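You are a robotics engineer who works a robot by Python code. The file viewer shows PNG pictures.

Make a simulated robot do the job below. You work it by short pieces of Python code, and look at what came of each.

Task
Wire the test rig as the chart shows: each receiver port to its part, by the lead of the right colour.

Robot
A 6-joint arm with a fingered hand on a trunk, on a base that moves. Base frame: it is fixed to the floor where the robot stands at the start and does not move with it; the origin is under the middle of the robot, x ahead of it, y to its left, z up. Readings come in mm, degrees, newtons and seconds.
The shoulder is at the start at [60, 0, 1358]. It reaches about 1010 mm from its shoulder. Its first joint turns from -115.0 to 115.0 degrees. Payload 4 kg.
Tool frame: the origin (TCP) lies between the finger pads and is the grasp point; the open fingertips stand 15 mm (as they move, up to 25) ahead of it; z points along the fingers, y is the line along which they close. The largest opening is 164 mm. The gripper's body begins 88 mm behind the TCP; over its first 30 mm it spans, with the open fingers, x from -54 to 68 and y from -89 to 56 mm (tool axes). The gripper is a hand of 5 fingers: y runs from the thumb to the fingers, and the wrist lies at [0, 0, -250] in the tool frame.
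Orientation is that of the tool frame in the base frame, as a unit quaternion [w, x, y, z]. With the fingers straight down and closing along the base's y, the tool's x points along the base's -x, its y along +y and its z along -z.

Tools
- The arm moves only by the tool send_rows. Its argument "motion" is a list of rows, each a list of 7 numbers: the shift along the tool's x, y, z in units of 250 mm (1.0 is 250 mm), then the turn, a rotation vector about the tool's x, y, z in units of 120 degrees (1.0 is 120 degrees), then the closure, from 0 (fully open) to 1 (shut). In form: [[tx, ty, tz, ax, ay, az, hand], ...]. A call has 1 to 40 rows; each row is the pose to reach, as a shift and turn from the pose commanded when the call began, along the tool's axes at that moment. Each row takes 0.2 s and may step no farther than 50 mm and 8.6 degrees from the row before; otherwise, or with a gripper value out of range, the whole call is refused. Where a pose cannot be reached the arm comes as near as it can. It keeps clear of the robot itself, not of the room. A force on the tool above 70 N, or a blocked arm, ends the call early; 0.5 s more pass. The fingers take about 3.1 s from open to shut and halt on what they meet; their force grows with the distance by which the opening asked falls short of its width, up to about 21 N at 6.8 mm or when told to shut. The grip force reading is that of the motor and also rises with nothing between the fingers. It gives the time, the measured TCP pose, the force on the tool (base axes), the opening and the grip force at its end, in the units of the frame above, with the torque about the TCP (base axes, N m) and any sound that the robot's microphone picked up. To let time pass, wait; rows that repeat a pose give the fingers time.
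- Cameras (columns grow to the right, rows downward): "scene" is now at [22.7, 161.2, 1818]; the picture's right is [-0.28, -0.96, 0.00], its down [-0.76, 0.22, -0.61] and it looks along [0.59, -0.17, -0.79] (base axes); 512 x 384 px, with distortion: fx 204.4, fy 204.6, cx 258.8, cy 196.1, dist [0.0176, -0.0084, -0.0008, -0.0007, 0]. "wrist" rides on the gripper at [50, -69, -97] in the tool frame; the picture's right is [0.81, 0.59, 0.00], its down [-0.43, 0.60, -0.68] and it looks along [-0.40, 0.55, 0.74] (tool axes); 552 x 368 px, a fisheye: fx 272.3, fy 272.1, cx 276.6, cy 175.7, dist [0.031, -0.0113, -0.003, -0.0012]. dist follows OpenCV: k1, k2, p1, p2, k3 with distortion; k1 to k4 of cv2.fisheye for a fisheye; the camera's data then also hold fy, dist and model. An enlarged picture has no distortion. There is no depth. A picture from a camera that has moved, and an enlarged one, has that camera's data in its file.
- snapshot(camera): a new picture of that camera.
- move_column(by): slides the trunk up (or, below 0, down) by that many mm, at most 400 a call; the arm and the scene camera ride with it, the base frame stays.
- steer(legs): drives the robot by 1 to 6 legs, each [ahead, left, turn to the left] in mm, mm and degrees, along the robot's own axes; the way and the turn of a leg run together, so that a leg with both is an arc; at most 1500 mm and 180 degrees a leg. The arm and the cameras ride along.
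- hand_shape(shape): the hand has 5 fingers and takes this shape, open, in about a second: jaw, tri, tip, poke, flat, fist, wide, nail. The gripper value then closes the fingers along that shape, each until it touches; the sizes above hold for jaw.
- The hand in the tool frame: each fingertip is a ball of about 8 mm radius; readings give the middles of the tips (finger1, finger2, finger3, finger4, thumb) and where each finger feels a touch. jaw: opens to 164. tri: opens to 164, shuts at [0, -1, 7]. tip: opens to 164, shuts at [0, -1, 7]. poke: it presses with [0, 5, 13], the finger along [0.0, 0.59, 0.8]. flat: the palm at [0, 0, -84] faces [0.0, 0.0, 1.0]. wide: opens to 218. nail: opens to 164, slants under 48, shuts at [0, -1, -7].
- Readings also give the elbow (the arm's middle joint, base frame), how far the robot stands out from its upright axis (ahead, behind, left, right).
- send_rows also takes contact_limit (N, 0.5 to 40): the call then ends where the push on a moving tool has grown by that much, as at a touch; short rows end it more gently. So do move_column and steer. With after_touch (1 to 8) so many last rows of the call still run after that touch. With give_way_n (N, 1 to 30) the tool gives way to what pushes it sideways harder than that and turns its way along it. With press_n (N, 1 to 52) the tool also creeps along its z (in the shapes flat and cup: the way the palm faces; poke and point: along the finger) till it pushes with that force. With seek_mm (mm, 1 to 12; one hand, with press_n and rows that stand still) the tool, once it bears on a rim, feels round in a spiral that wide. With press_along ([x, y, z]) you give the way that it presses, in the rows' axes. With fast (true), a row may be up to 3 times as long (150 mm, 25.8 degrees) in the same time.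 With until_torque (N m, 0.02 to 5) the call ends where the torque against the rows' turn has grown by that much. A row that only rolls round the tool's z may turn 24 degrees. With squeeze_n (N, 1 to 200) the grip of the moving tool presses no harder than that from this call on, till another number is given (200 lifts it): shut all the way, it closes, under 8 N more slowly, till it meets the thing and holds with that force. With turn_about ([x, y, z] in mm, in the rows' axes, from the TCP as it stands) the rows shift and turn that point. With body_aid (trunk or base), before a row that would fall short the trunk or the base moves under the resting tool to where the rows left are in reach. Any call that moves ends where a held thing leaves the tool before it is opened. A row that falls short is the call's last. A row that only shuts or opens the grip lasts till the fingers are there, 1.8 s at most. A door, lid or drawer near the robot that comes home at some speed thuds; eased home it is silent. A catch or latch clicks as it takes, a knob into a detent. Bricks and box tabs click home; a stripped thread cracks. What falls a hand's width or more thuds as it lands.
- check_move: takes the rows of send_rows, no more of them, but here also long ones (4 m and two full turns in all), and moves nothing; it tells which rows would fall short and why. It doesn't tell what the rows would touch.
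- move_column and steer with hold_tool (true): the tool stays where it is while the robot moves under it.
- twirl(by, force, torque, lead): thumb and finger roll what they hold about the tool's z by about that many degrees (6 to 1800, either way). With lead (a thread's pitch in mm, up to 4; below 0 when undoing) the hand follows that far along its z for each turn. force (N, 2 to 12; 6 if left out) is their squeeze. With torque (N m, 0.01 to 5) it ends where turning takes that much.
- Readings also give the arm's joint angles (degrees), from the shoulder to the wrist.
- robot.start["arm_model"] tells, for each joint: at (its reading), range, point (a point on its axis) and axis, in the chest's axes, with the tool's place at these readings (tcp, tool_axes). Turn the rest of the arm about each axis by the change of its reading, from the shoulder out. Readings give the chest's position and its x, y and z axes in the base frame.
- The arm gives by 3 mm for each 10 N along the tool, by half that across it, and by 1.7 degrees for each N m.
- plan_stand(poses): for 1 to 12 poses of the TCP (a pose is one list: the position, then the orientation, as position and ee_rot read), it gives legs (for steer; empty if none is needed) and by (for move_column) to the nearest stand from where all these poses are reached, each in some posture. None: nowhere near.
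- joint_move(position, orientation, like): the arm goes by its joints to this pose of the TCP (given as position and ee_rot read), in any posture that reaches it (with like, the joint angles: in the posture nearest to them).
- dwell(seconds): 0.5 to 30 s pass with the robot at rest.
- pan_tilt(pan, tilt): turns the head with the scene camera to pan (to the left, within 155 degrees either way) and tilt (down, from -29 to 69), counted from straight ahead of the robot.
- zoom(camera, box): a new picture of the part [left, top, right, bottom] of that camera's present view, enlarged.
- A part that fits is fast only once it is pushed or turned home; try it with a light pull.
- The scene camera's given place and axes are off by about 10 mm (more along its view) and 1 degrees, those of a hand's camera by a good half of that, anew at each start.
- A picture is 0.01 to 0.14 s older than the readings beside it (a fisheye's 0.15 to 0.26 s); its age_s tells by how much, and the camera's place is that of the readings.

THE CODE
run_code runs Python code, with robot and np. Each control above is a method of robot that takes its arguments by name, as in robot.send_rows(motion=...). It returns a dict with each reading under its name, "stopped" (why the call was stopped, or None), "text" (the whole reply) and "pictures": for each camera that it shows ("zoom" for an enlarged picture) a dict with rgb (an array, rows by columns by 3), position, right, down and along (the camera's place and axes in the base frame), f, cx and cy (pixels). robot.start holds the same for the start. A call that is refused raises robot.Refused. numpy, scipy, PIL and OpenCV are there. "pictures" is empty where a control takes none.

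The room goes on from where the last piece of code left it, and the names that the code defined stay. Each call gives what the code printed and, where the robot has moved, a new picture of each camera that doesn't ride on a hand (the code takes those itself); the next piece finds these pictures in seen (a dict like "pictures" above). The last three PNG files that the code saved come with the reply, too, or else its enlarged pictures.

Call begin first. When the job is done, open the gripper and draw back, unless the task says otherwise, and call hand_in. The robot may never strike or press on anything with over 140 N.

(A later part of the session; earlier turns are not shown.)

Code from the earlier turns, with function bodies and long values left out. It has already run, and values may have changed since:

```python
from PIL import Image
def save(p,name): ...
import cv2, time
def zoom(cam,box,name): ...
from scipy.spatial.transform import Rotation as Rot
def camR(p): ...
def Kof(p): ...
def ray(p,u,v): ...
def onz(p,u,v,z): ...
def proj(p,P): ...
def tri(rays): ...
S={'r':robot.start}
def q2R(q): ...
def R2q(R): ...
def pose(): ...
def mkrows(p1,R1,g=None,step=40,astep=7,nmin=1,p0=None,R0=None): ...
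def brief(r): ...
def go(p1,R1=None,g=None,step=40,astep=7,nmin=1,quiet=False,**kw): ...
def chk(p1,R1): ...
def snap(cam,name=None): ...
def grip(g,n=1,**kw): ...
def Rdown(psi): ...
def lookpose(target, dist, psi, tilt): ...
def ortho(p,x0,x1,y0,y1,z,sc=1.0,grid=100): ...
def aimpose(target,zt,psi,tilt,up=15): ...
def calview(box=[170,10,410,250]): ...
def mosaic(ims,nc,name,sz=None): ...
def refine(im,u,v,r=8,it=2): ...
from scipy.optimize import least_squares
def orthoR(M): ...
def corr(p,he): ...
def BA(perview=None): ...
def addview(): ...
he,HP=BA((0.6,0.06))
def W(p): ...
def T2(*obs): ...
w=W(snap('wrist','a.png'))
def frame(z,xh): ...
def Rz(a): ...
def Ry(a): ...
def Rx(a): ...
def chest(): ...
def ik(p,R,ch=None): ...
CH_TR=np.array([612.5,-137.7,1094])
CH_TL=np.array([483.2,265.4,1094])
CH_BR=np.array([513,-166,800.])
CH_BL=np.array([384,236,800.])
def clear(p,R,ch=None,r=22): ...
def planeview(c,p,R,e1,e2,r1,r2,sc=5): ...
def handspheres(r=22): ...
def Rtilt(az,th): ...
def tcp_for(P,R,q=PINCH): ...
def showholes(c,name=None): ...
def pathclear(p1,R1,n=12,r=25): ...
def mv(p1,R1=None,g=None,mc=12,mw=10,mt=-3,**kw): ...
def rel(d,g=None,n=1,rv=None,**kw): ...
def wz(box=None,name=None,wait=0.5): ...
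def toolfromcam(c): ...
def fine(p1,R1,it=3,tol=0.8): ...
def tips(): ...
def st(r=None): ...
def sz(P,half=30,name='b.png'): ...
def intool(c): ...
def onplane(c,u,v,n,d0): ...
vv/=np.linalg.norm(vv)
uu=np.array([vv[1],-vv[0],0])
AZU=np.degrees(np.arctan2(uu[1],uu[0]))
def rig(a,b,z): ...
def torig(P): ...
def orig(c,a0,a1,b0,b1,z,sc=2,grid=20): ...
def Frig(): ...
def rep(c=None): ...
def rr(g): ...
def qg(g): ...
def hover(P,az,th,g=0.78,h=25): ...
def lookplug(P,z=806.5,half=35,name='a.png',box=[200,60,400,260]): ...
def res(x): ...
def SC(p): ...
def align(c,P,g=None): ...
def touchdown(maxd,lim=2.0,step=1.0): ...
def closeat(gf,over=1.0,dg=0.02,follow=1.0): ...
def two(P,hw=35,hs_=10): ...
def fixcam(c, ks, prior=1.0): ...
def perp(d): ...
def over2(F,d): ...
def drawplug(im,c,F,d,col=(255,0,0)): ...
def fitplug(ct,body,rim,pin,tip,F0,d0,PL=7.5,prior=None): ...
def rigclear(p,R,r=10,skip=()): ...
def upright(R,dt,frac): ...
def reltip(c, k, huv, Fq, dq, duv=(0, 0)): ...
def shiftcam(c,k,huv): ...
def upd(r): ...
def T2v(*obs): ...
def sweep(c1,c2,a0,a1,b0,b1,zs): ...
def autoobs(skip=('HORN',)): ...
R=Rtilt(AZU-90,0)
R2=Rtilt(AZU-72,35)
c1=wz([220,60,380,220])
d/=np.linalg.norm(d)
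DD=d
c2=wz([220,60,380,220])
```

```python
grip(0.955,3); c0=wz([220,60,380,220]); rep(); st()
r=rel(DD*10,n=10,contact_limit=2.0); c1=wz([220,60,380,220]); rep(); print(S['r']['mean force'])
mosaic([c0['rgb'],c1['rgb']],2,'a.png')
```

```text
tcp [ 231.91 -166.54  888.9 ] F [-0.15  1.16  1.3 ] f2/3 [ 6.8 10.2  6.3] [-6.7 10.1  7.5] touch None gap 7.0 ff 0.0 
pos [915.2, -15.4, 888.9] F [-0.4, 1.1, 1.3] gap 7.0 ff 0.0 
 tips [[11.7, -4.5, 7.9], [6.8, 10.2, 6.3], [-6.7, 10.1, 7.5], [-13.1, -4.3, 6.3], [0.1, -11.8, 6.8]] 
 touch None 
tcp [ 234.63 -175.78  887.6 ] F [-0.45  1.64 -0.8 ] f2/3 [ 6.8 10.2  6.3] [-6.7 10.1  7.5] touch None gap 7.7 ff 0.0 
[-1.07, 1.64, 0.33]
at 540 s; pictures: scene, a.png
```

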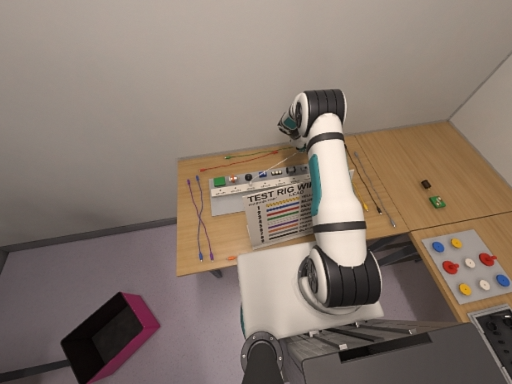

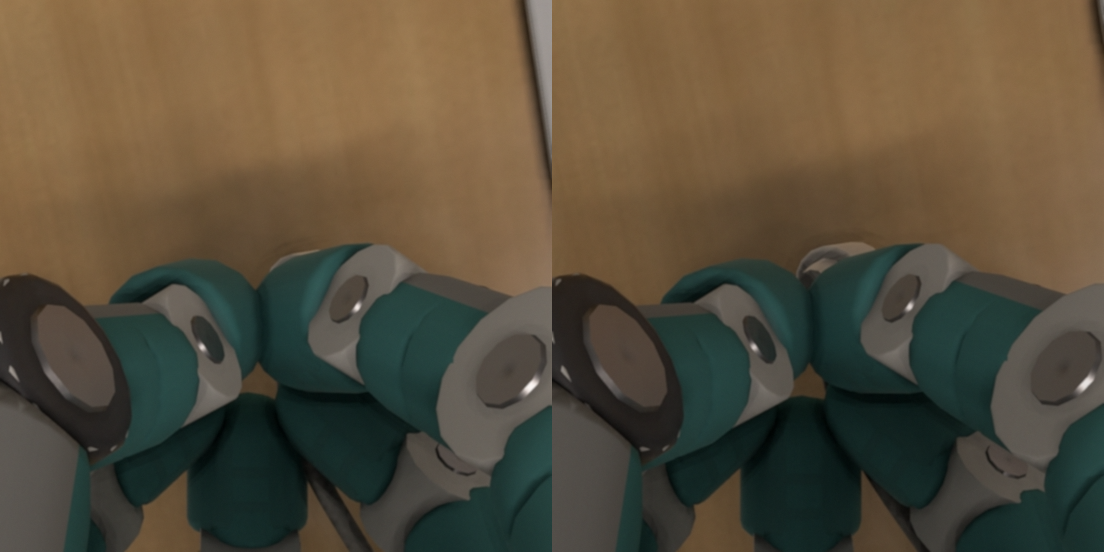

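```python
grip(0.935,3); c0=wz([220,60,380,220]); rep(); print(S['r']['mean force'])
r=rel(DD*6,n=6,contact_limit=2.0); c1=wz([220,60,380,220]); rep(); print(S['r']['mean force'])
mosaic([c0['rgb'],c1['rgb']],2,'a.png')
```

```text
tcp [ 234.87 -175.63  886.9 ] F [-0.74 -0.55 -0.1 ] f2/3 [ 7.8 10.8  5.9] [-6.2 11.1  6.5] touch None gap 10.3 ff 0.0 
[-0.04, 0.23, 0.03]
tcp [ 238.06 -179.63  887.7 ] F [-0.62  0.86 -0.7 ] f2/3 [ 7.8 10.8  5.9] [-6.2 11.1  6.5] touch None gap 10.3 ff 0.0 
[-0.17, 0.05, -0.1]
at 545 s; pictures: scene, a.png
```

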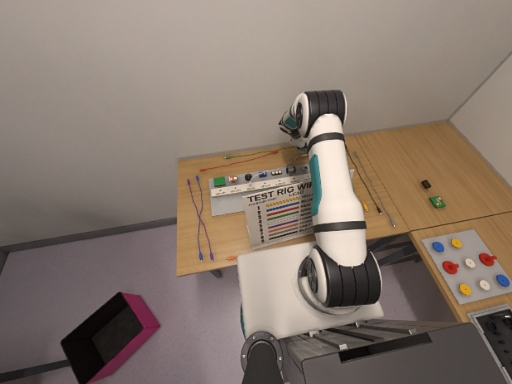

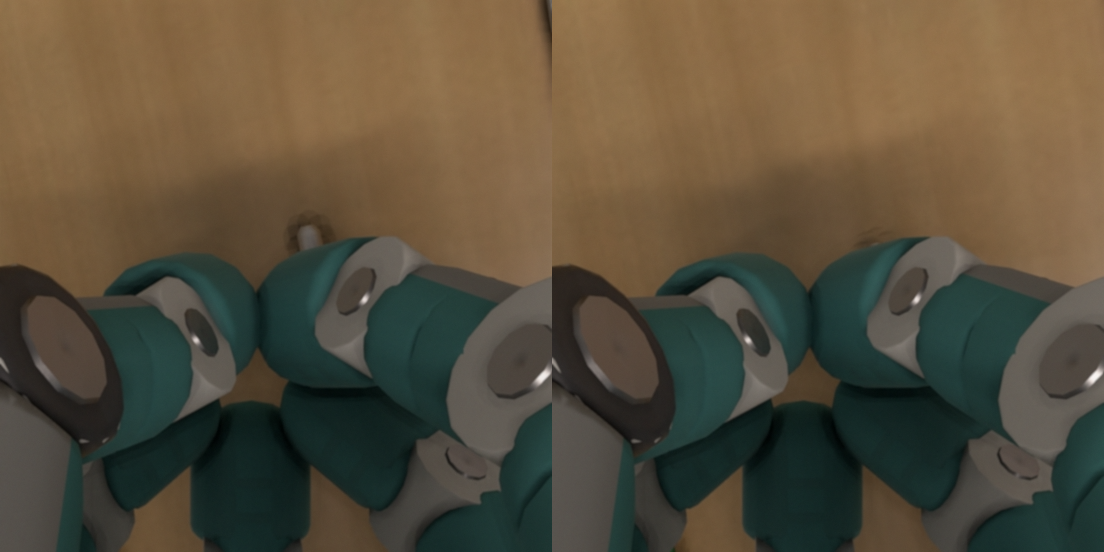

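```python
grip(0.7,2); mv(rig(225,-160,900),R2)
c=lookplug(rig(225,-170,809),z=809.5,half=50); zs=SC(sz(rig(150,30,830),50,'b.png'))
```

```text
at 547 s; pictures: scene, a.png, b.png
```

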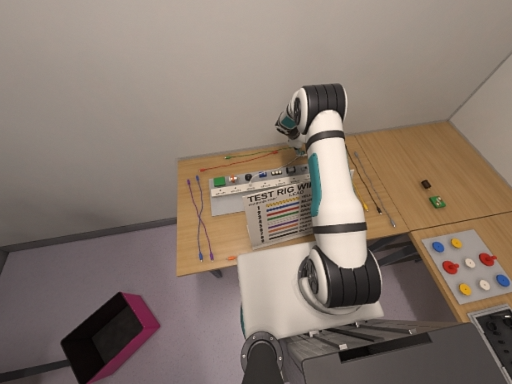

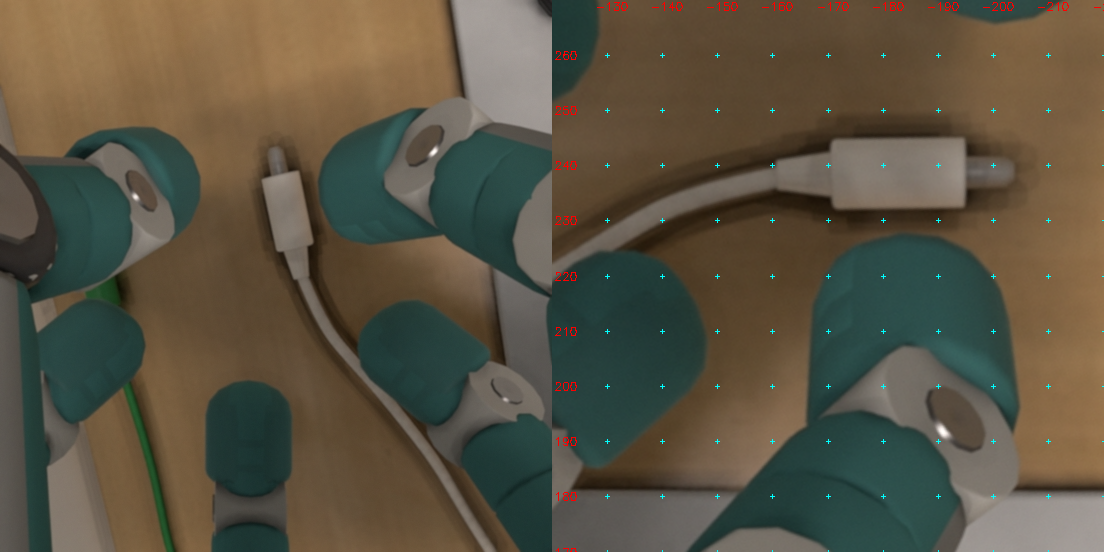

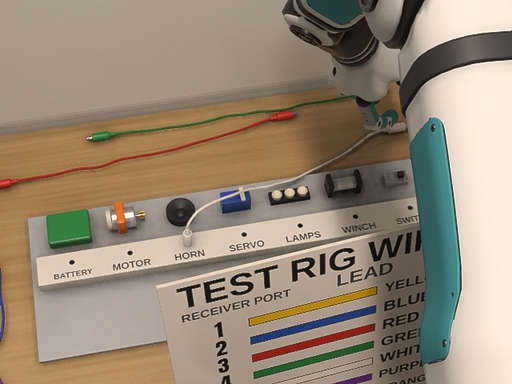

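```python
def pick2(P,az,th=42,g0=0.82,over=1.5,show=True):
    R=Rtilt(az,th); P=np.array(P,float)
    mv(tcp_for(P+[0,0,20],R,qg(g0)),R,g=g0)
    c=wz([200,60,400,260]); im=c['rgb'].copy(); cv2.circle(im,tuple(proj(c,P).astype(int).tolist()),5,(255,0,0),1)
    p,R_=toolfromcam(c); p=(p+pose()[0])/2; m=p+R_@qg(g0); d=P-m
    rel([d[0],d[1],d[2]+7],n=2)
    stp=touchdown(14,2.0); print('touch',bool(stp),'tips',torig(tips()[1:3]).ravel(),S['r'].get('touch'))
    c0=wz([220,80,380,240],wait=0); im0=c0['rgb'].copy(); cv2.circle(im0,tuple(proj(c0,P).astype(int).tolist()),5,(255,0,0),1)
    p,R_=toolfromcam(c0); print('mid-P',(p+R_@qg(g0)-P)@np.array([uu,vv,[0,0,1]]).T)
    return im,im0
P=rig(237,-154.5,809.5)
ims=pick2(P,AZU-80); mosaic(list(ims),2,'a.png')
```

```text
touch True tips [ 222.06 -156.49  808.55  247.69 -151.58  808.73] [None, [13.4, 24.6, 12.1], [-12.9, 26.0, 12.3], None, None]
mid-P [-1.6  -0.46 -0.92]
at 553 s; pictures: scene, a.png
```

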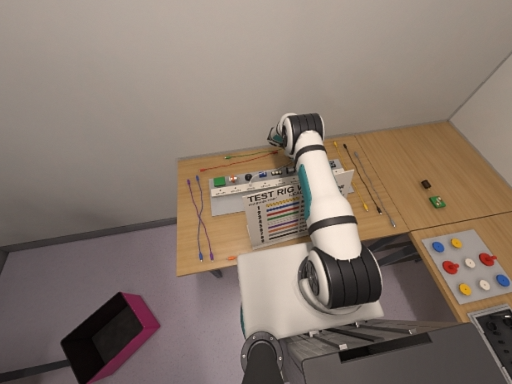

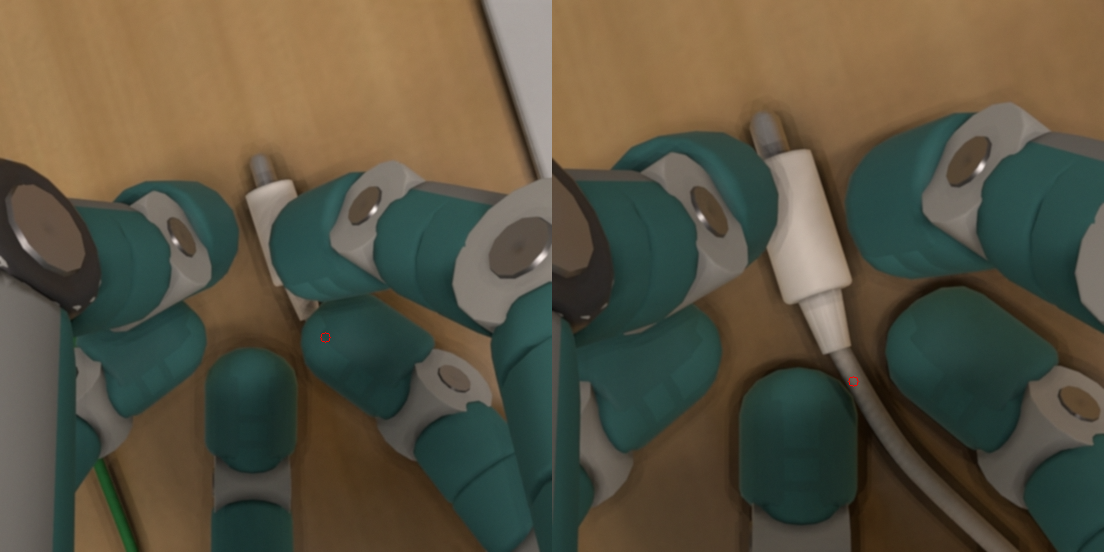

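```python
rel(uu*1.2)
closeat(0.98,over=1.0); c1=wz([220,80,380,240],wait=0.5); rep(); print(torig(tips()[1:3]))
grip(1.0,2)
rel([0,0,15],n=5); rel([0,0,55]+vv*20,n=8); c2=wz([220,80,380,240]); st()
R=Rtilt(AZU-80,0); mv(rig(200,-60,930),R,astep=5); c3=wz([220,80,380,240]); st()
mosaic([c1['rgb'],c2['rgb'],c3['rgb']],3,'a.png')
```

```text
tcp [ 237.27 -155.15  818.5 ] F [-0.55  0.74  3.7 ] f2/3 [6.9 8.  5.2] [-7.2  8.5  5.7] touch None gap 8.1 ff 7.9 
[[ 230.08 -153.92  809.26]
 [ 243.97 -151.46  808.59]]
pos [913.8, 15.1, 887.6] F [0.5, -0.5, -0.2] gap 0.1 ff 21.1 
 tips [[0.8, 0.5, 8.4], [7.9, 9.7, 5.6], [-3.7, 9.8, 5.8], [-6.5, 0.6, 9.8], [-0.1, -6.0, 7.5]] 
 touch None 
pos [860.9, 82.7, 929.7] F [-0.4, -0.9, -0.2] gap 0.1 ff 12.4 
 tips [[2.1, 0.9, 8.3], [7.9, 10.8, 7.3], [-2.1, 11.6, 6.1], [-6.1, 2.6, 10.4], [0.1, -6.0, 8.3]] 
 touch None
at 565 s; pictures: scene, a.png
```

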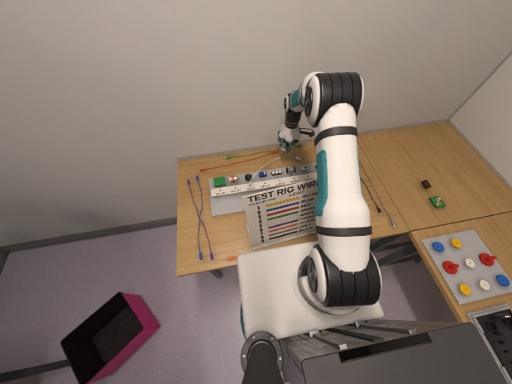

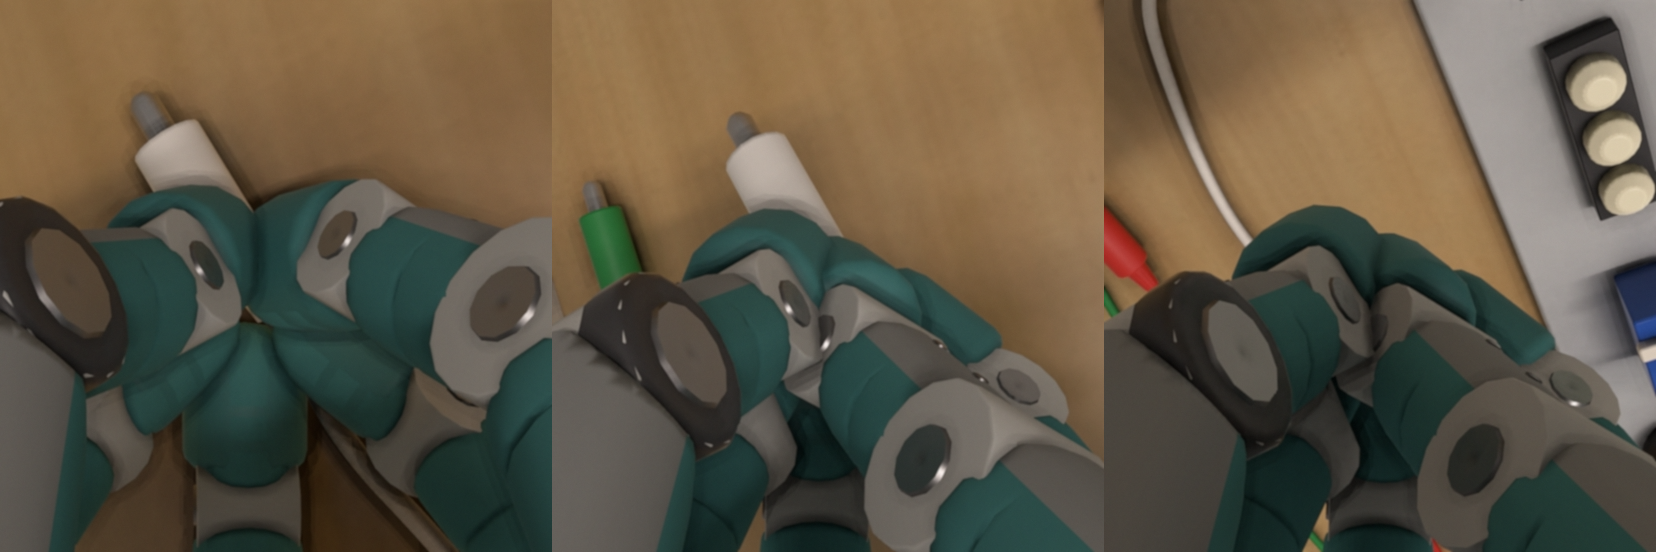

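```python
grip(0.6,2); R=Rtilt(AZU-85,30); mv(rig(225,-130,910),R)
c=lookplug(rig(235,-140,809),z=809.5,half=70,box=[180,20,420,260])
```

```text
at 569 s; pictures: scene, a.png
```

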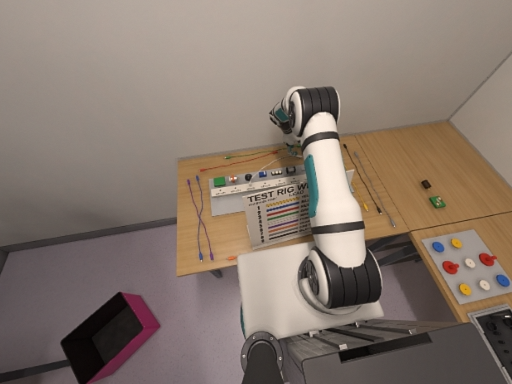

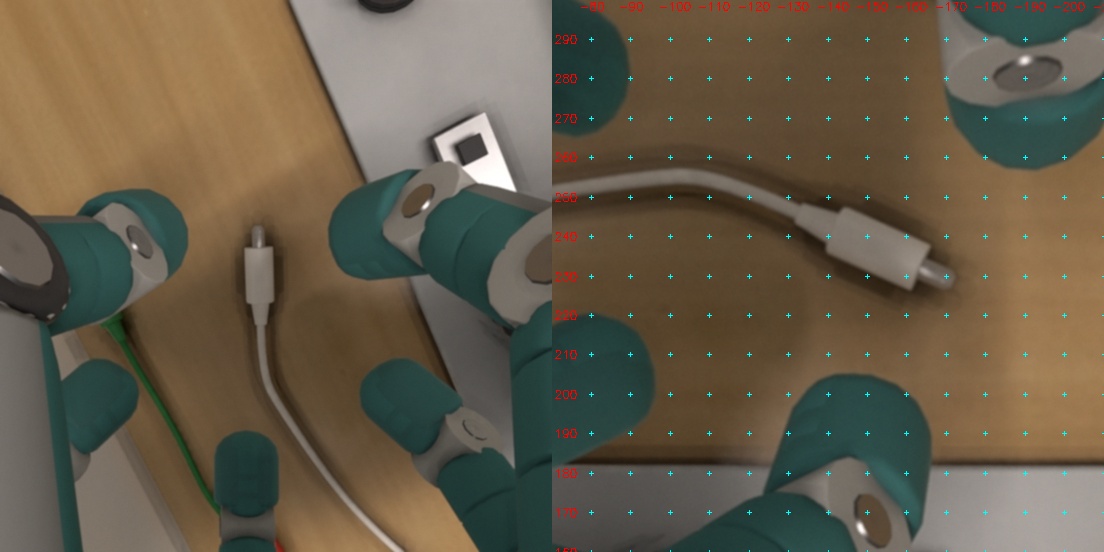

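```python
P=rig(244.7,-135.8,809.5); R=Rtilt(AZU-103,44); print(clear(tcp_for(P,R,qg(.82)),R))
ims=pick2(P,AZU-103,44); mosaic(list(ims),2,'a.png')
```

```text
{'q': array([ -0.,  98.,  20., -44.,  78., -61.]), 'm': 2.9, 'chart': -3.0, 'wall': 25.0, 'table': 1.3}
touch True tips [ 232.34 -131.76  808.32  257.26 -139.44  807.74] [None, [13.1, 26.4, 11.6], [-13.1, 26.2, 12.1], None, None]
mid-P [-0.52  1.11 -0.1 ]
at 575 s; pictures: scene, a.png
```

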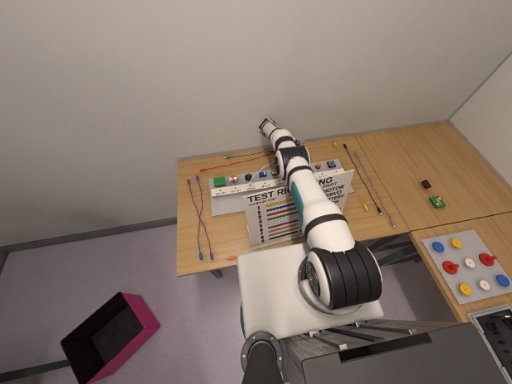

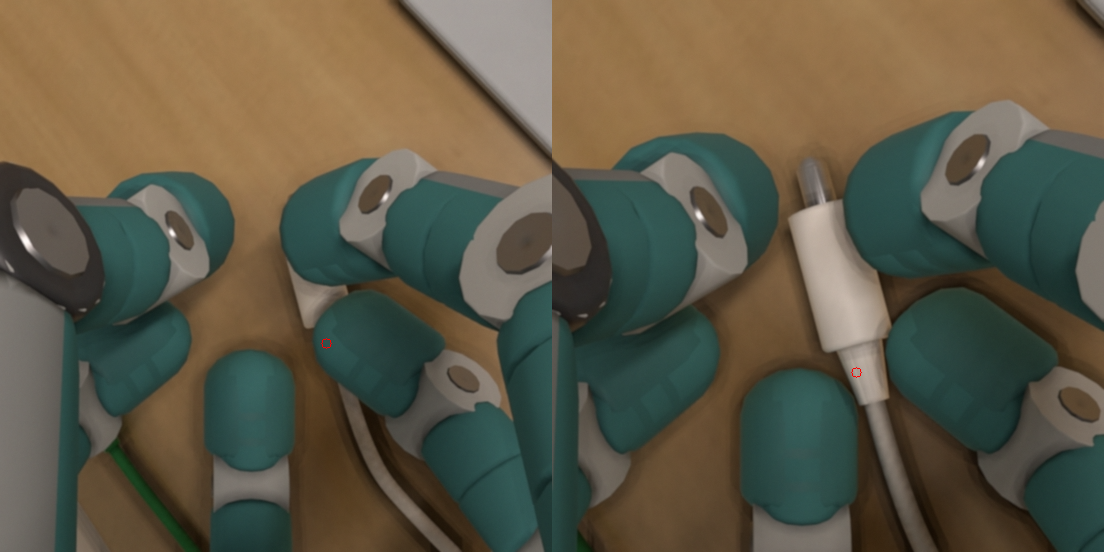

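```python
p,R=pose(); C0,h0=chest(); print(C0,clear(p,R),S['r']['elbow'],ik(p,R)['E'],S['r']['wrist_force'])
p2=p+R[:,1]*10
for dz in (30,0,-30,-60,-90,-120):
    for da in (0,30):
        print(dz,da,clear(p2,R,(C0+[0,0,dz]+uu*da,h0)))
```

```text
[ 163.4   15.6 1253.2] {'q': array([ -0.,  98.,  22., -44.,  77., -61.]), 'm': 3.9, 'chart': 2.0, 'wall': 27.0, 'table': -0.2} [561.3, 103.1, 1186.7] [ 557.3   102.92 1168.11] [1.7, 0.1, 2.9]
30 0 None
30 30 {'q': array([ -1.,  94.,  35., -46.,  70., -53.]), 'm': 10.5, 'chart': 61.0, 'wall': 25.0, 'table': -7.2}
0 0 None
0 30 {'q': array([ -1.,  88.,  43., -46.,  70., -52.]), 'm': 11.3, 'chart': 64.0, 'wall': 25.0, 'table': -7.2}
-30 0 {'q': array([ -1.,  92.,  29., -44.,  76., -59.]), 'm': 4.8, 'chart': 8.0, 'wall': 25.0, 'table': -7.2}
-30 30 {'q': array([ -1.,  83.,  48., -46.,  70., -52.]), 'm': 11.4, 'chart': 60.0, 'wall': 25.0, 'table': -7.2}
-60 0 {'q': array([ -1.,  86.,  36., -45.,  75., -58.]), 'm': 5.6, 'chart': 12.0, 'wall': 25.0, 'table': -7.2}
-60 30 {'q': array([ -1.,  78.,  52., -46.,  70., -52.]), 'm': 11.2, 'chart': 53.0, 'wall': 25.0, 'table': -7.2}
-90 0 {'q': array([ -1.,  81.,  41., -45.,  75., -58.]), 'm': 5.6, 'chart': 9.0, 'wall': 25.0, 'table': -7.2}
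-90 30 {'q': array([ -1.,  74.,  55., -46.,  70., -53.]), 'm': 10.6, 'chart': 43.0, 'wall': 25.0, 'table': -7.2}
-120 0 {'q': array([ -1.,  77.,  44., -44.,  76., -59.]), 'm': 5.1, 'chart': 2.0, 'wall': 25.0, 'table': -7.2}
-120 30 {'q': array([ -1.,  70.,  58., -46.,  71., -54.]), 'm': 9.8, 'chart': 32.0, 'wall': 25.0, 'table': -7.2}
at 575 s; pictures: none, as the robot has not moved
```

```python
rel([0,0,25],n=3)
r=upd(robot.steer(legs=[[48,0,0]],hold_tool=True,contact_limit=10)); brief(r); print(r['robot x, y, heading'],r['stands out'],clear(*pose()))
zs=SC(zoom('scene',[200,140,380,275],'b.png'))
im=zs['rgb'].copy()
for P_ in (CH_TL,CH_TR,CH_BL,CH_BR): cv2.circle(im,tuple(proj(zs,P_).astype(int).tolist()),5,(255,0,0),1)
Image.fromarray(im).save('b.png')
```

```text
t 577.5 pos [922.3, 10.2, 850.2] F [-1.0, 0.3, -0.3] gap 30.4 ff 0.0 J [-0.5, 77.7, 0.0, 57.3, -48.1, 66.1, -48.5]  
[205.4, 25.7, 12.2] [789.0, 311.0, 308.0, 308.0] {'q': array([ -0.,  79.,  56., -48.,  67., -49.]), 'm': 14.5, 'chart': 109.0, 'wall': 25.0, 'table': 24.7}
at 578 s; pictures: scene, b.png
```

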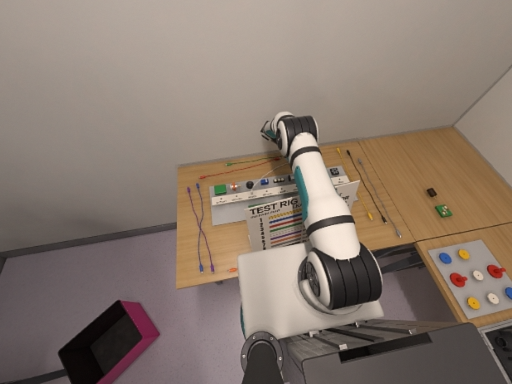

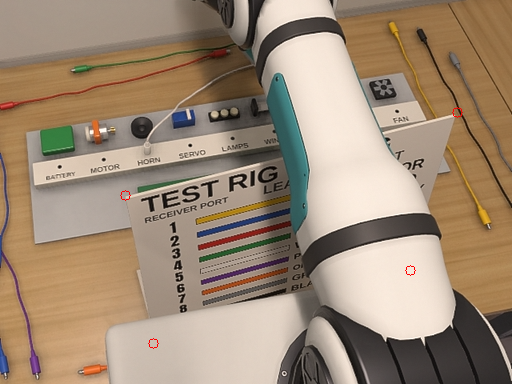

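```python
ims=pick2(P,AZU-106,44)
closeat(0.97,over=1.0,dg=0.021); c1=wz([220,80,380,240],wait=0.5); rep(); print(torig(tips()[1:3]))
rel([0,0,15],n=5); c2=wz([220,80,380,240]); st()
mosaic([ims[1],c1['rgb'],c2['rgb']],3,'a.png')
```

```text
touch True tips [ 234.31 -131.75  808.54  258.81 -139.58  808.45] [None, [13.3, 25.6, 11.4], [-13.0, 26.1, 11.8], None, None]
mid-P [ 2.29  1.   -0.24]
tcp [ 246.32 -137.01  818.4 ] F [0.36 0.23 1.4 ] f2/3 [8.2 9.2 3.7] [-6.2  7.2  4.8] touch [None, [17.8, 29.4, -1.9], None, None, None] gap 9.3 ff 13.2 
[[ 239.54 -130.94  809.3 ]
 [ 252.8  -136.96  809.96]]
pos [923.8, 15.4, 833.8] F [-0.1, 0.7, 0.0] gap 8.4 ff 11.6 
 tips [[8.2, -2.3, 4.8], [8.5, 9.9, 6.3], [-5.8, 7.2, 6.5], [-8.6, -3.1, 4.1], [0.0, -9.2, 5.6]] 
 touch None
at 588 s; pictures: scene, a.png
```

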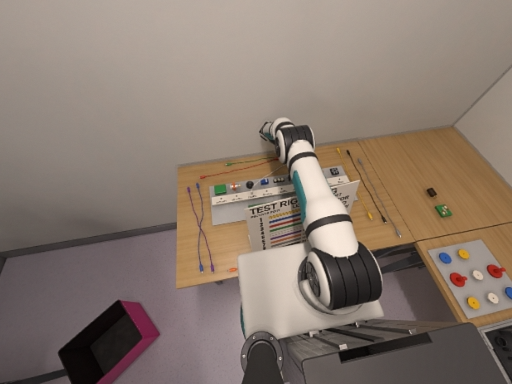

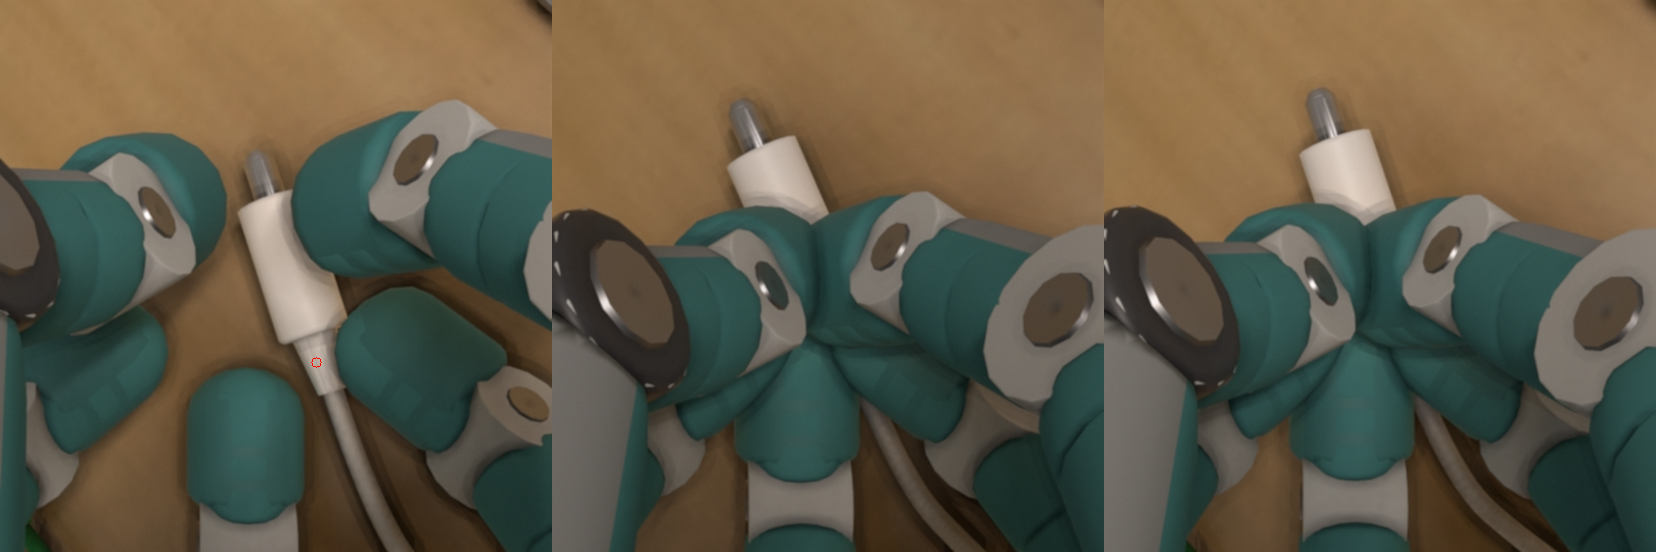

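```python
from scipy.ndimage import map_coordinates
from scipy.optimize import minimize
def fingermask(im):
    f=cv2.GaussianBlur(im,(0,0),1.5).astype(float); R_,G_,B_=f[...,0],f[...,1],f[...,2]
    m=((G_>R_*1.3+2)&(B_>R_*1.2+2)&(B_>G_*0.75)&(B_<G_*1.2)).astype(np.uint8)
    m=cv2.morphologyEx(m,cv2.MORPH_OPEN,np.ones((9,9),np.uint8))
    return m
def contour(ct,F,d,s):
    # returns 3D silhouette points and tags; s=(pin straight length, radius)
    o=ct['position']; w=F-o; n=np.cross(d,w); n/=np.linalg.norm(n); m=np.cross(n,d)  # m: away from camera, across axis
    if m@w<0: m=-m
    D=abs(w@m); P=[];Nn=[]
    for r_,ts in [(6,np.linspace(-22,-0.8,16)),(2.66,np.linspace(1.5,6.5,7))]:
        k=r_/D
        for sg in (1,-1):
            e=sg*n*np.sqrt(1-k*k)-m*k
            for t in ts: P.append(F+d*t+e*r_); Nn.append(e)
    side=-1 if w@d>0 else 1   # camera behind the face: near rim hides... use the rim half that is on the outline
    for a in np.radians([-75,-62,-50,-40,40,50,62,75]):
        e=np.sin(a)*n+np.cos(a)*m*(1 if w@d>0 else -1); P.append(F+6*e); Nn.append(d*0.8+e*0.6)
    dd=d-w*(d@w)/(w@w); dd/=np.linalg.norm(dd)
    for a in np.radians([-60,-40,-20,0,20,40,60]):
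        e=np.sin(a)*n+np.cos(a)*dd; P.append(F+6.9*d+2.62*e); Nn.append(e)
    P=np.array(P);Nn=np.array(Nn); uv=proj(ct,P); nv=proj(ct,P+Nn*0.5)-uv; nv/=np.linalg.norm(nv,axis=1)[:,None]
    return uv,nv
def dirv(el,yw): 
    el,yw=np.radians([el,yw]); return np.array([np.sin(yw),-np.cos(yw)*np.cos(el),np.cos(yw)*np.sin(el)])
def autofit(c,init=None,verbose=True):
    ct=intool(c); im=c['rgb']; sc=ct['f']/150
    fm=cv2.dilate(fingermask(im),np.ones((int(sc*1.0)|1,)*2,np.uint8)); fm=np.maximum.accumulate(fm,axis=0)
    L=np.sqrt(im.astype(np.float32)+8)
    def grads(sig):
        b=cv2.GaussianBlur(L,(0,0),sig); return cv2.Sobel(b,cv2.CV_32F,1,0)*sig/8,cv2.Sobel(b,cv2.CV_32F,0,1)*sig/8
    def un(x): d=dirv(x[3],x[4]); return np.array(x[:3])+33*d,d
    X0=np.array([0,10.5,11,42,0.]); SD=np.array([2,4,4,15,15.])
    def score(x,gx,gy,pw):
        uv,nv=contour(ct,*un(x),None); i=np.clip(uv.round().astype(int),0,551); ok=(fm[i[:,1],i[:,0]]==0)&(uv.min(1)>0)&(uv.max(1)<551)
        g=np.linalg.norm(gx[i[:,1],i[:,0]]*nv[:,:1]+gy[i[:,1],i[:,0]]*nv[:,1:],axis=1)
        t=np.linalg.norm(gx[i[:,1],i[:,0]]*nv[:,1:]-gy[i[:,1],i[:,0]]*nv[:,:1],axis=1)
        return -(np.tanh(np.maximum(0,g-0.7*t)/0.35)*ok).sum()+pw*(((x-X0)/SD)**2).sum()
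    g1=grads(sc*0.5); rng=np.random.default_rng(0)
    cand=X0+rng.normal(size=(1500,5))*SD*0.8 if init is None else np.array(init)+rng.normal(size=(300,5))*[0.7,1,1,3,3]
    sv=np.array([score(x,*g1,0.3) for x in cand]); best=[]
    for x in cand[np.argsort(sv)[:6]]:
        r_=minimize(score,x,args=(*g1,0.3),method='Nelder-Mead',options=dict(initial_simplex=np.vstack([x,x+np.diag([1,1.5,1.5,3,3])]),maxfev=250)); best.append((r_.fun,r_.x))
    x=min(best,key=lambda b:b[0])[1]
    gx,gy=grads(max(1.0,sc*0.1))
    for rad in (0.9,0.5,0.3):
        uv,nv=contour(ct,*un(x),None); ts=np.arange(-rad*sc,rad*sc,0.25); Q=uv[:,None]+nv[:,None]*ts[None,:,None]
        g=np.sqrt(sum((map_coordinates(gx[...,k],[Q[...,1],Q[...,0]],order=1)*nv[:,:1]+map_coordinates(gy[...,k],[Q[...,1],Q[...,0]],order=1)*nv[:,1:])**2 for k in range(3)))
        j=g.argmax(1); E=uv+nv*ts[j][:,None]; i=np.clip(E.round().astype(int),0,551)
        wgt=np.tanh(g.max(1)/0.15)*(fm[i[:,1],i[:,0]]==0)*(j>0)*(j<len(ts)-1)
        def res(x):
            u2,n2=contour(ct,*un(x),None); return np.concatenate([((u2-E)*nv).sum(1)/sc/0.08*wgt,(x-X0)/SD*1.5])
        so=least_squares(res,x,loss='cauchy'); x=so.x
    F,d=un(x); inl=int(((abs(so.fun[:-5])<1.5)&(wgt>0.4)).sum())
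    if verbose: print('fit neck',x[:3],'elev,yaw',x[3:],'F',F,'inliers',inl)
    return F,d,x,inl
c=wz([235,80,315,160],wait=0); t0=time.time(); Ft,dt,xf,_=autofit(c); print(time.time()-t0)
Image.fromarray(drawplug(c['rgb'].copy(),intool(c),Ft,dt)).save('a.png')
```

```text
fit neck [2.42 8.44 6.38] elev,yaw [41.08  8.97] F [  7.56 -16.13  27.8 ] inliers 26
1.8509056568145752
at 588 s; pictures: a.png
```

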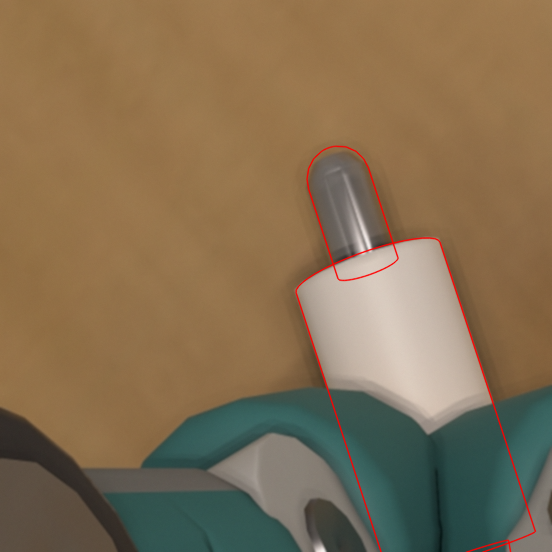

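```python
Rs=q2R([-0.182,-0.324,0.867,0.332]); Rs=orthoR(Rs); print('seated neck in tool',Rs.T@(HP['HORN']+[0,0,33]-rig(97.2,131.4,859.3)))
def Rins(az,dt,maxlean=44,maxroll=8):
    # lean so that the held plug is as upright as the limits allow
    el=np.degrees(np.arctan2(dt[2],-dt[1])); yw=np.degrees(np.arcsin(dt[0]))
    R=Rtilt(AZU+az,-min(maxlean,90-el)); d=np.array([np.cos(np.radians(AZU+az)),np.sin(np.radians(AZU+az)),0])
    best=min((np.linalg.norm((Rot.from_rotvec(d*np.radians(a)).as_matrix()@R@dt)[:2]),a) for a in np.linspace(-maxroll,maxroll,33))
    return Rot.from_rotvec(d*np.radians(best[1])).as_matrix()@R
for az in (-75,-60,-45):
    R=Rins(az,dt,46); p=HP['5']-R@Ft; print(az,R@dt,clear(p,R,r=10),rigclear(p,R))
R5=Rins(-60,dt,46)
mv(rig(225,-110,900),Rtilt(AZU-95,25),astep=6)
mv(rig(110,-50,950),Rtilt(AZU-70,-20),astep=6)
mv(HP['5']+[0,0,16]-R5@(Ft+9.5*dt),R5,step=30,astep=6)
c=wz([225,70,325,170]); Ft,dt,xf,_=autofit(c); Image.fromarray(drawplug(showholes(c),intool(c),Ft,dt)).save('a.png'); rep()
zs=SC(sz(rig(80,60,860),50,'b.png'))
```

```text
seated neck in tool [-0.83 16.46 16.59]
-75 [ 0.01 -0.05 -1.  ] {'q': array([  27.,   58.,  106.,   45.,   57., -175.]), 'm': -3.4, 'chart': 53.0, 'wall': 278.0, 'table': 37.5} [(11.5, 'recv', 24), (32.5, 'plate', 24), (37.6, 'rail', 27)]
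-60 [ 0.02 -0.05 -1.  ] {'q': array([  23.,   60.,   99.,   34.,   63., -175.]), 'm': -3.0, 'chart': 90.0, 'wall': 231.0, 'table': 37.5} [(11.5, 'recv', 24), (26.8, 'rail', 27), (32.5, 'plate', 24)]
-45 [ 0.03 -0.04 -1.  ] {'q': array([  19.,   63.,   92.,   25.,   68., -177.]), 'm': -4.8, 'chart': 94.0, 'wall': 188.0, 'table': 37.5} [(11.5, 'recv', 24), (21.1, 'rail', 27), (32.5, 'plate', 24)]
Traceback (most recent call last):
  File "code97", line 14, in <module>
    mv(HP['5']+[0,0,16]-R5@(Ft+9.5*dt),R5,step=30,astep=6)
    ~~^^^^^^^^^^^^^^^^^^^^^^^^^^^^^^^^^^^^^^^^^^^^^^^^^^^^
  File "code28", line 15, in mv
    if c is None or c['m']<1.5 or c['chart']<mc or c['wall']<mw or c['table']<mt: raise RuntimeError(f'unsafe path {c}')
                                                                                  ^^^^^^^^^^^^^^^^^^^^^^^^^^^^^^^^^^^^^^
RuntimeError: unsafe path {'m': -1.9, 'chart': 96.0, 'wall': 170.0, 'table': 61.6}
at 592 s; pictures: scene
```

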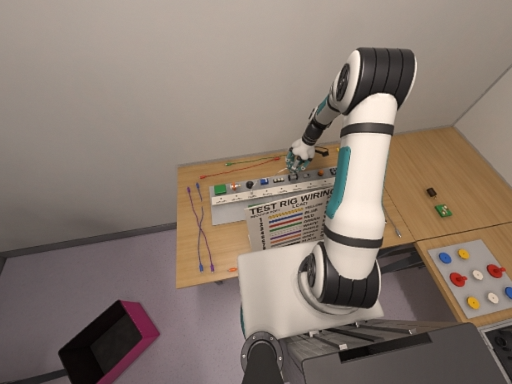

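```python
def planins(k,Fq,dq,azs,tiltmax=8,verbose=True):
    out=[]; el=np.degrees(np.arctan2(dq[2],-dq[1]))
    for az in azs:
        d=np.array([np.cos(np.radians(AZU+az)),np.sin(np.radians(AZU+az)),0])
        for lean in np.arange(max(0,90-el-12),90-el+1,3):
            for ro in range(-16,17,4):
                R=Rot.from_rotvec(d*np.radians(ro)).as_matrix()@Rtilt(AZU+az,-lean); tl=np.degrees(np.arccos(-(R@dq)[2]))
                if tl>14: continue
                p=HP[k]-R@Fq; c_=clear(p,R,r=10); c2=clear(p+[0,0,40],R,r=10)
                if c_ is None or c2 is None: continue
                m=min(c_['m'],c2['m']); rc=rigclear(p,R)[0][0]
                cost=max(0,tl-3)*0.6+max(0,9-m)*2+max(0,40-c_['chart'])*0.5+max(0,11-rc)*1.2+max(0,25-c_['wall'])+abs(az-azs[0])*0.05
                out.append((cost,az,round(lean,1),ro,round(tl,1),m,c_['chart'],rc,R))
    out.sort(key=lambda o:o[0])
    if verbose: print('plan cost,az,lean,roll,tilt,m,chart,rig',np.round(out[0][:-1],1))
    return out[0][-1]
R5=planins('5',Ft,dt,[-60,-50,-70,-80])
mv(HP['5']+[0,0,16]-R5@(Ft+9.5*dt),R5,step=30,astep=6)
c=wz([225,70,325,170]); Ft,dt,xf,_=autofit(c); Image.fromarray(drawplug(showholes(c),intool(c),Ft,dt)).save('a.png'); rep()
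zs=SC(sz(rig(80,60,860),50,'b.png'))
```

```text
plan cost,az,lean,roll,tilt,m,chart,rig [  5.2 -70.   42.9   0.   10.8   9.2  87.   11.2]
fit neck [ 1.41 11.21 10.42] elev,yaw [31.31 11.59] F [  8.05 -16.41  27.22] inliers 32
tcp [ 11.89  -5.81 881.9 ] F [-0.61  0.04 -0.1 ] f2/3 [8.5 9.9 6.3] [-6.3  7.1  5.6] touch None gap 7.9 ff 9.5
at 594 s; pictures: scene, a.png, b.png
```

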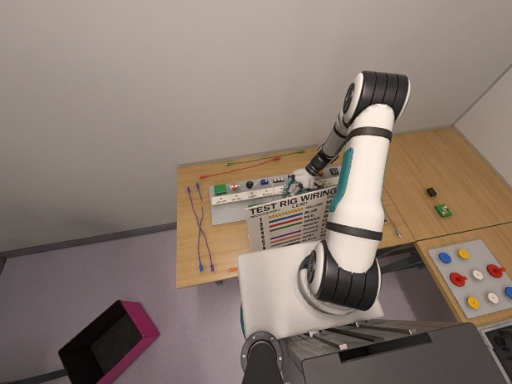

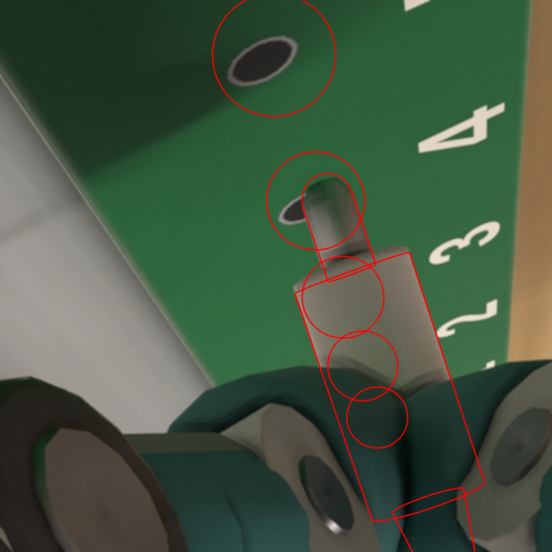

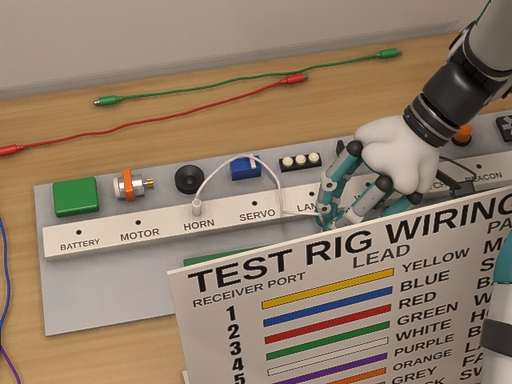

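```python
def holefit(c,k,excl=None,rng_=4.0):
    im=c['rgb']; sc=c['f']/((HP[k]-c['position'])@c['along']); L=np.sqrt(im.astype(np.float32)+8)
    b=cv2.GaussianBlur(L,(0,0),max(1,sc*0.12)); gx,gy=cv2.Sobel(b,cv2.CV_32F,1,0),cv2.Sobel(b,cv2.CV_32F,0,1)
    t=np.linspace(0,2*np.pi,48,endpoint=False); e=np.stack([np.cos(t),np.sin(t),0*t],1)
    UV=[];NV=[]
    for r_ in (3.15,3.95):
        uv=proj(c,HP[k]+r_*e); tv=np.roll(uv,-1,0)-np.roll(uv,1,0); nv=np.stack([tv[:,1],-tv[:,0]],1); nv/=np.linalg.norm(nv,axis=1)[:,None]; UV.append(uv);NV.append(nv)
    UV=np.vstack(UV);NV=np.vstack(NV); m=fingermask(im)
    if excl is not None: m=m|excl
    sg=max(1,sc*0.12)
    def sco(o):
        i=np.clip((UV+o).round().astype(int),0,551); g=np.linalg.norm(gx[i[:,1],i[:,0]]*NV[:,:1]+gy[i[:,1],i[:,0]]*NV[:,1:],axis=1)*sg/8
        return (np.tanh(g/0.6)*(m[i[:,1],i[:,0]]==0)).sum()
    n=int(rng_*sc); g_=[(sco(np.array([x,y])),x,y) for x in range(-n,n+1,2) for y in range(-n,n+1,2)]; _,x0,y0=max(g_)
    s_,x,y=max((sco(np.array([x,y])),x,y) for x in np.arange(x0-2,x0+2.1,1) for y in np.arange(y0-2,y0+2.1,1))
    return proj(c,HP[k])+[x,y],s_
def plugmask(ct,F,d,grow=0.4):
    m=np.zeros((552,552),np.uint8); e1,e2=perp(d); t=np.linspace(0,2*np.pi,24)[:,None]; ring=np.cos(t)*e1+np.sin(t)*e2
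    for P in (np.vstack([F+(6+grow)*ring,F-30*d+(6+grow)*ring]),np.vstack([F+(2.7+grow)*ring,F+8*d+(2.7+grow)*ring,F+9.6*d+1.5*ring])):
        cv2.fillConvexPoly(m,cv2.convexHull(proj(ct,P).astype(np.int32)),1)
    return m
ST={}
def measure(k,refit=True,wait=0.5):
    u,v=proj(intool(W(robot.start['pictures'].get('wrist',w))),ST['F']+3*ST['d']).astype(int) if False else (None,None)
    wc=intool(WF); u,v=proj(wc,ST['F']+4*ST['d']).round().astype(int).tolist()
    c=wz([u-36,v-38,u+36,v+34],wait=wait); ct=intool(c)
    if refit:
        F,d,x,inl=autofit(c,ST['x'],False); ST.update(F=F,d=d,x=x,inl=inl)
    F,d=ST['F'],ST['d']; huv,sc_=holefit(c,k,plugmask(ct,F,d))
    o,r_=ray(c,*huv); w_=HP[k]-o; sh=w_-r_*(w_@r_); p,R=toolfromcam(c); p=p+sh
    B_=np.array([uu,vv,[0,0,1]]); tip=p+R@(F+9.5*d)-HP[k]; neck=p+R@(F-33*d)-HP[k]; face=p+R@F-HP[k]
    im=drawplug(c['rgb'].copy(),ct,F,d); t=np.linspace(0,2*np.pi,40); cs=dict(c); cs['position']=c['position']+sh
    cv2.polylines(im,[(proj(cs,HP[k]+3.15*np.stack([np.cos(t),np.sin(t),0*t],1))*16).astype(np.int32)],True,(255,255,0),1,cv2.LINE_AA,4)
    print(f"tip {B_@tip} neck {B_@neck} face_z {face[2]:.1f} x {ST['x']} inl {ST['inl']} hole {sc_:.0f} sh {np.linalg.norm(sh):.1f} F {Frig()}")
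    return dict(tip=tip,neck=neck,face=face,im=im,c=c,p=p,R=R,hs=sc_)
WF=snap('wrist')
ST.update(F=Ft,d=dt,x=np.array([1.5,9.5,8,37,11]),inl=0)
m=measure('5',wait=0)
rel(-m['tip']+[0,0,4],n=4); m2=measure('5')
mosaic([m['im'],m2['im']],2,'a.png')
```

```text
tip [ 0.03 -5.55 16.12] neck [ 4.17  7.4  56.39] face_z 25.1 x [ 1.73 10.3  10.51 32.07 11.41] inl 33 hole 95 sh 1.4 F [-0.61  0.04 -0.1 ]
tip [0.67 1.43 2.23] neck [ 5.05 11.4  43.31] face_z 11.4 x [ 2.24  9.22  8.95 36.24 10.31] inl 34 hole 94 sh 1.4 F [ 0.08 -0.12 -0.6 ]
at 595 s; pictures: scene, a.png
```

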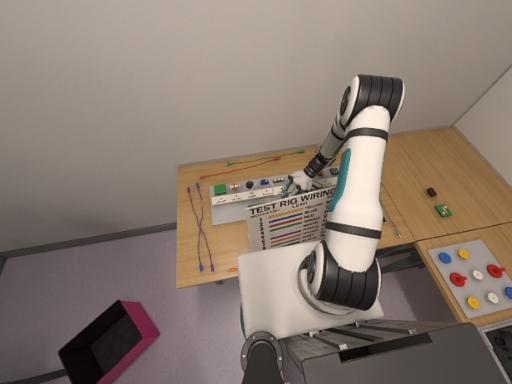

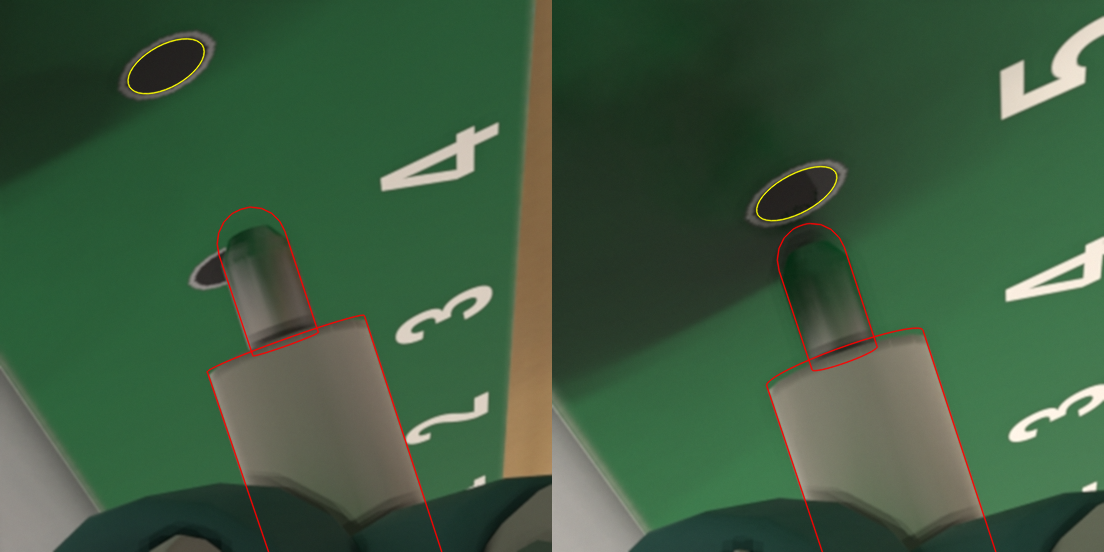

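```python
m=m2
rel([-m['tip'][0],-m['tip'][1],0],n=2); ma=measure('5')
r=rel([-ma['tip'][0]*0.6,-ma['tip'][1]*0.6,-ma['tip'][2]-3.5],n=8,contact_limit=2.5); mb=measure('5'); print(r['stopped'])
mosaic([ma['im'],mb['im']],2,'a.png')
```

```text
tip [-1.18 -0.7   1.77] neck [ 2.97 11.2  42.36] face_z 10.8 x [ 1.99  9.66 10.6  33.62 10.86] inl 35 hole 77 sh 0.7 F [-0.08  0.53 -0.3 ]
tip [-0.21 -1.25  1.81] neck [ 4.   13.84 41.32] face_z 10.6 x [ 1.34 11.25 10.98 29.26 12.5 ] inl 30 hole 77 sh 1.7 F [-0.78 -0.74  0.6 ]
stopped in row 6: the force on the tool changed by as much as was asked; the commanded pose now lies on the row's line, as far along as the tool got
at 599 s; pictures: scene, a.png
```

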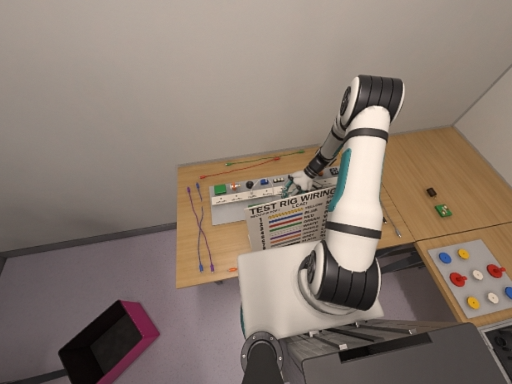

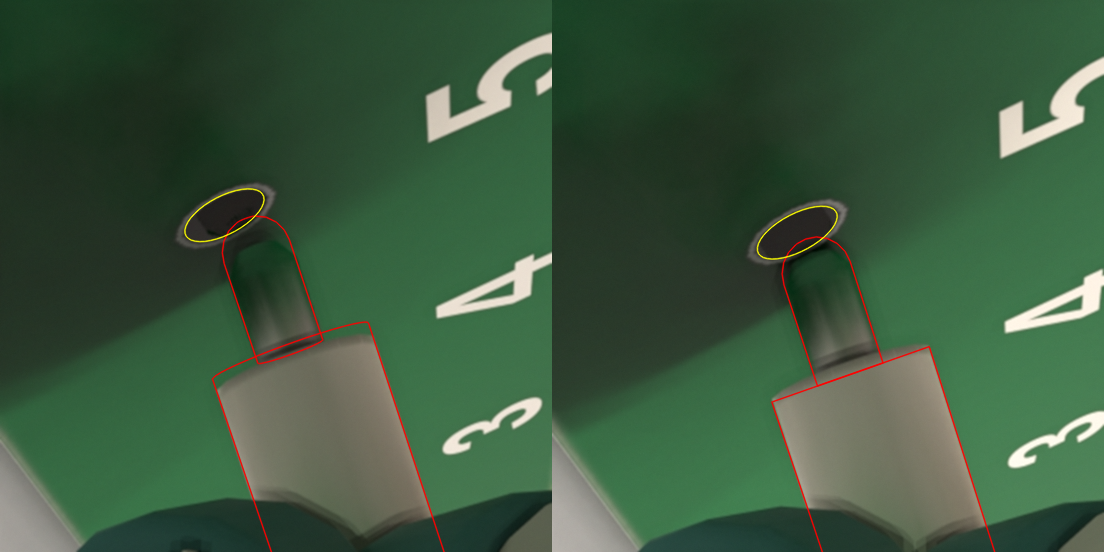

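```python
def contactoff(m,k,uv):
    c=m['c']; cs=dict(c); cs['position']=c['position']+(m['p']-toolfromcam(c)[0]); e=onz(cs,*uv,825.8)-HP[k]; print('contact offset',e@np.array([uu,vv,[0,0,1]]).T); return e
e=contactoff(mb,'5',(268,254))
rel([0,0,2]); rel([-e[0],-e[1],0],n=2); ma=measure('5')
r=rel([0,0,-6],n=8,contact_limit=2.5); mb=measure('5'); print(r['stopped'])
mosaic([ma['im'],mb['im']],2,'a.png')
```

```text
contact offset [-1.26  5.06  0.  ]
tip [-0.5  -5.32  3.74] neck [ 3.89  9.8  43.21] face_z 12.6 x [ 1.16 11.34 11.53 29.27 12.75] inl 29 hole 75 sh 1.5 F [-0.66  0.25 -0.7 ]
tip [ 0.48 -5.99 -0.79] neck [ 3.85  9.27 38.73] face_z 8.0 x [ 1.31 11.2  12.22 28.72 11.56] inl 32 hole 23 sh 0.1 F [ 0.56 -0.23 -0.3 ]
stopped in row 8: the force on the tool changed by as much as was asked; the commanded pose now lies on the row's line, as far along as the tool got
at 603 s; pictures: scene, a.png
```

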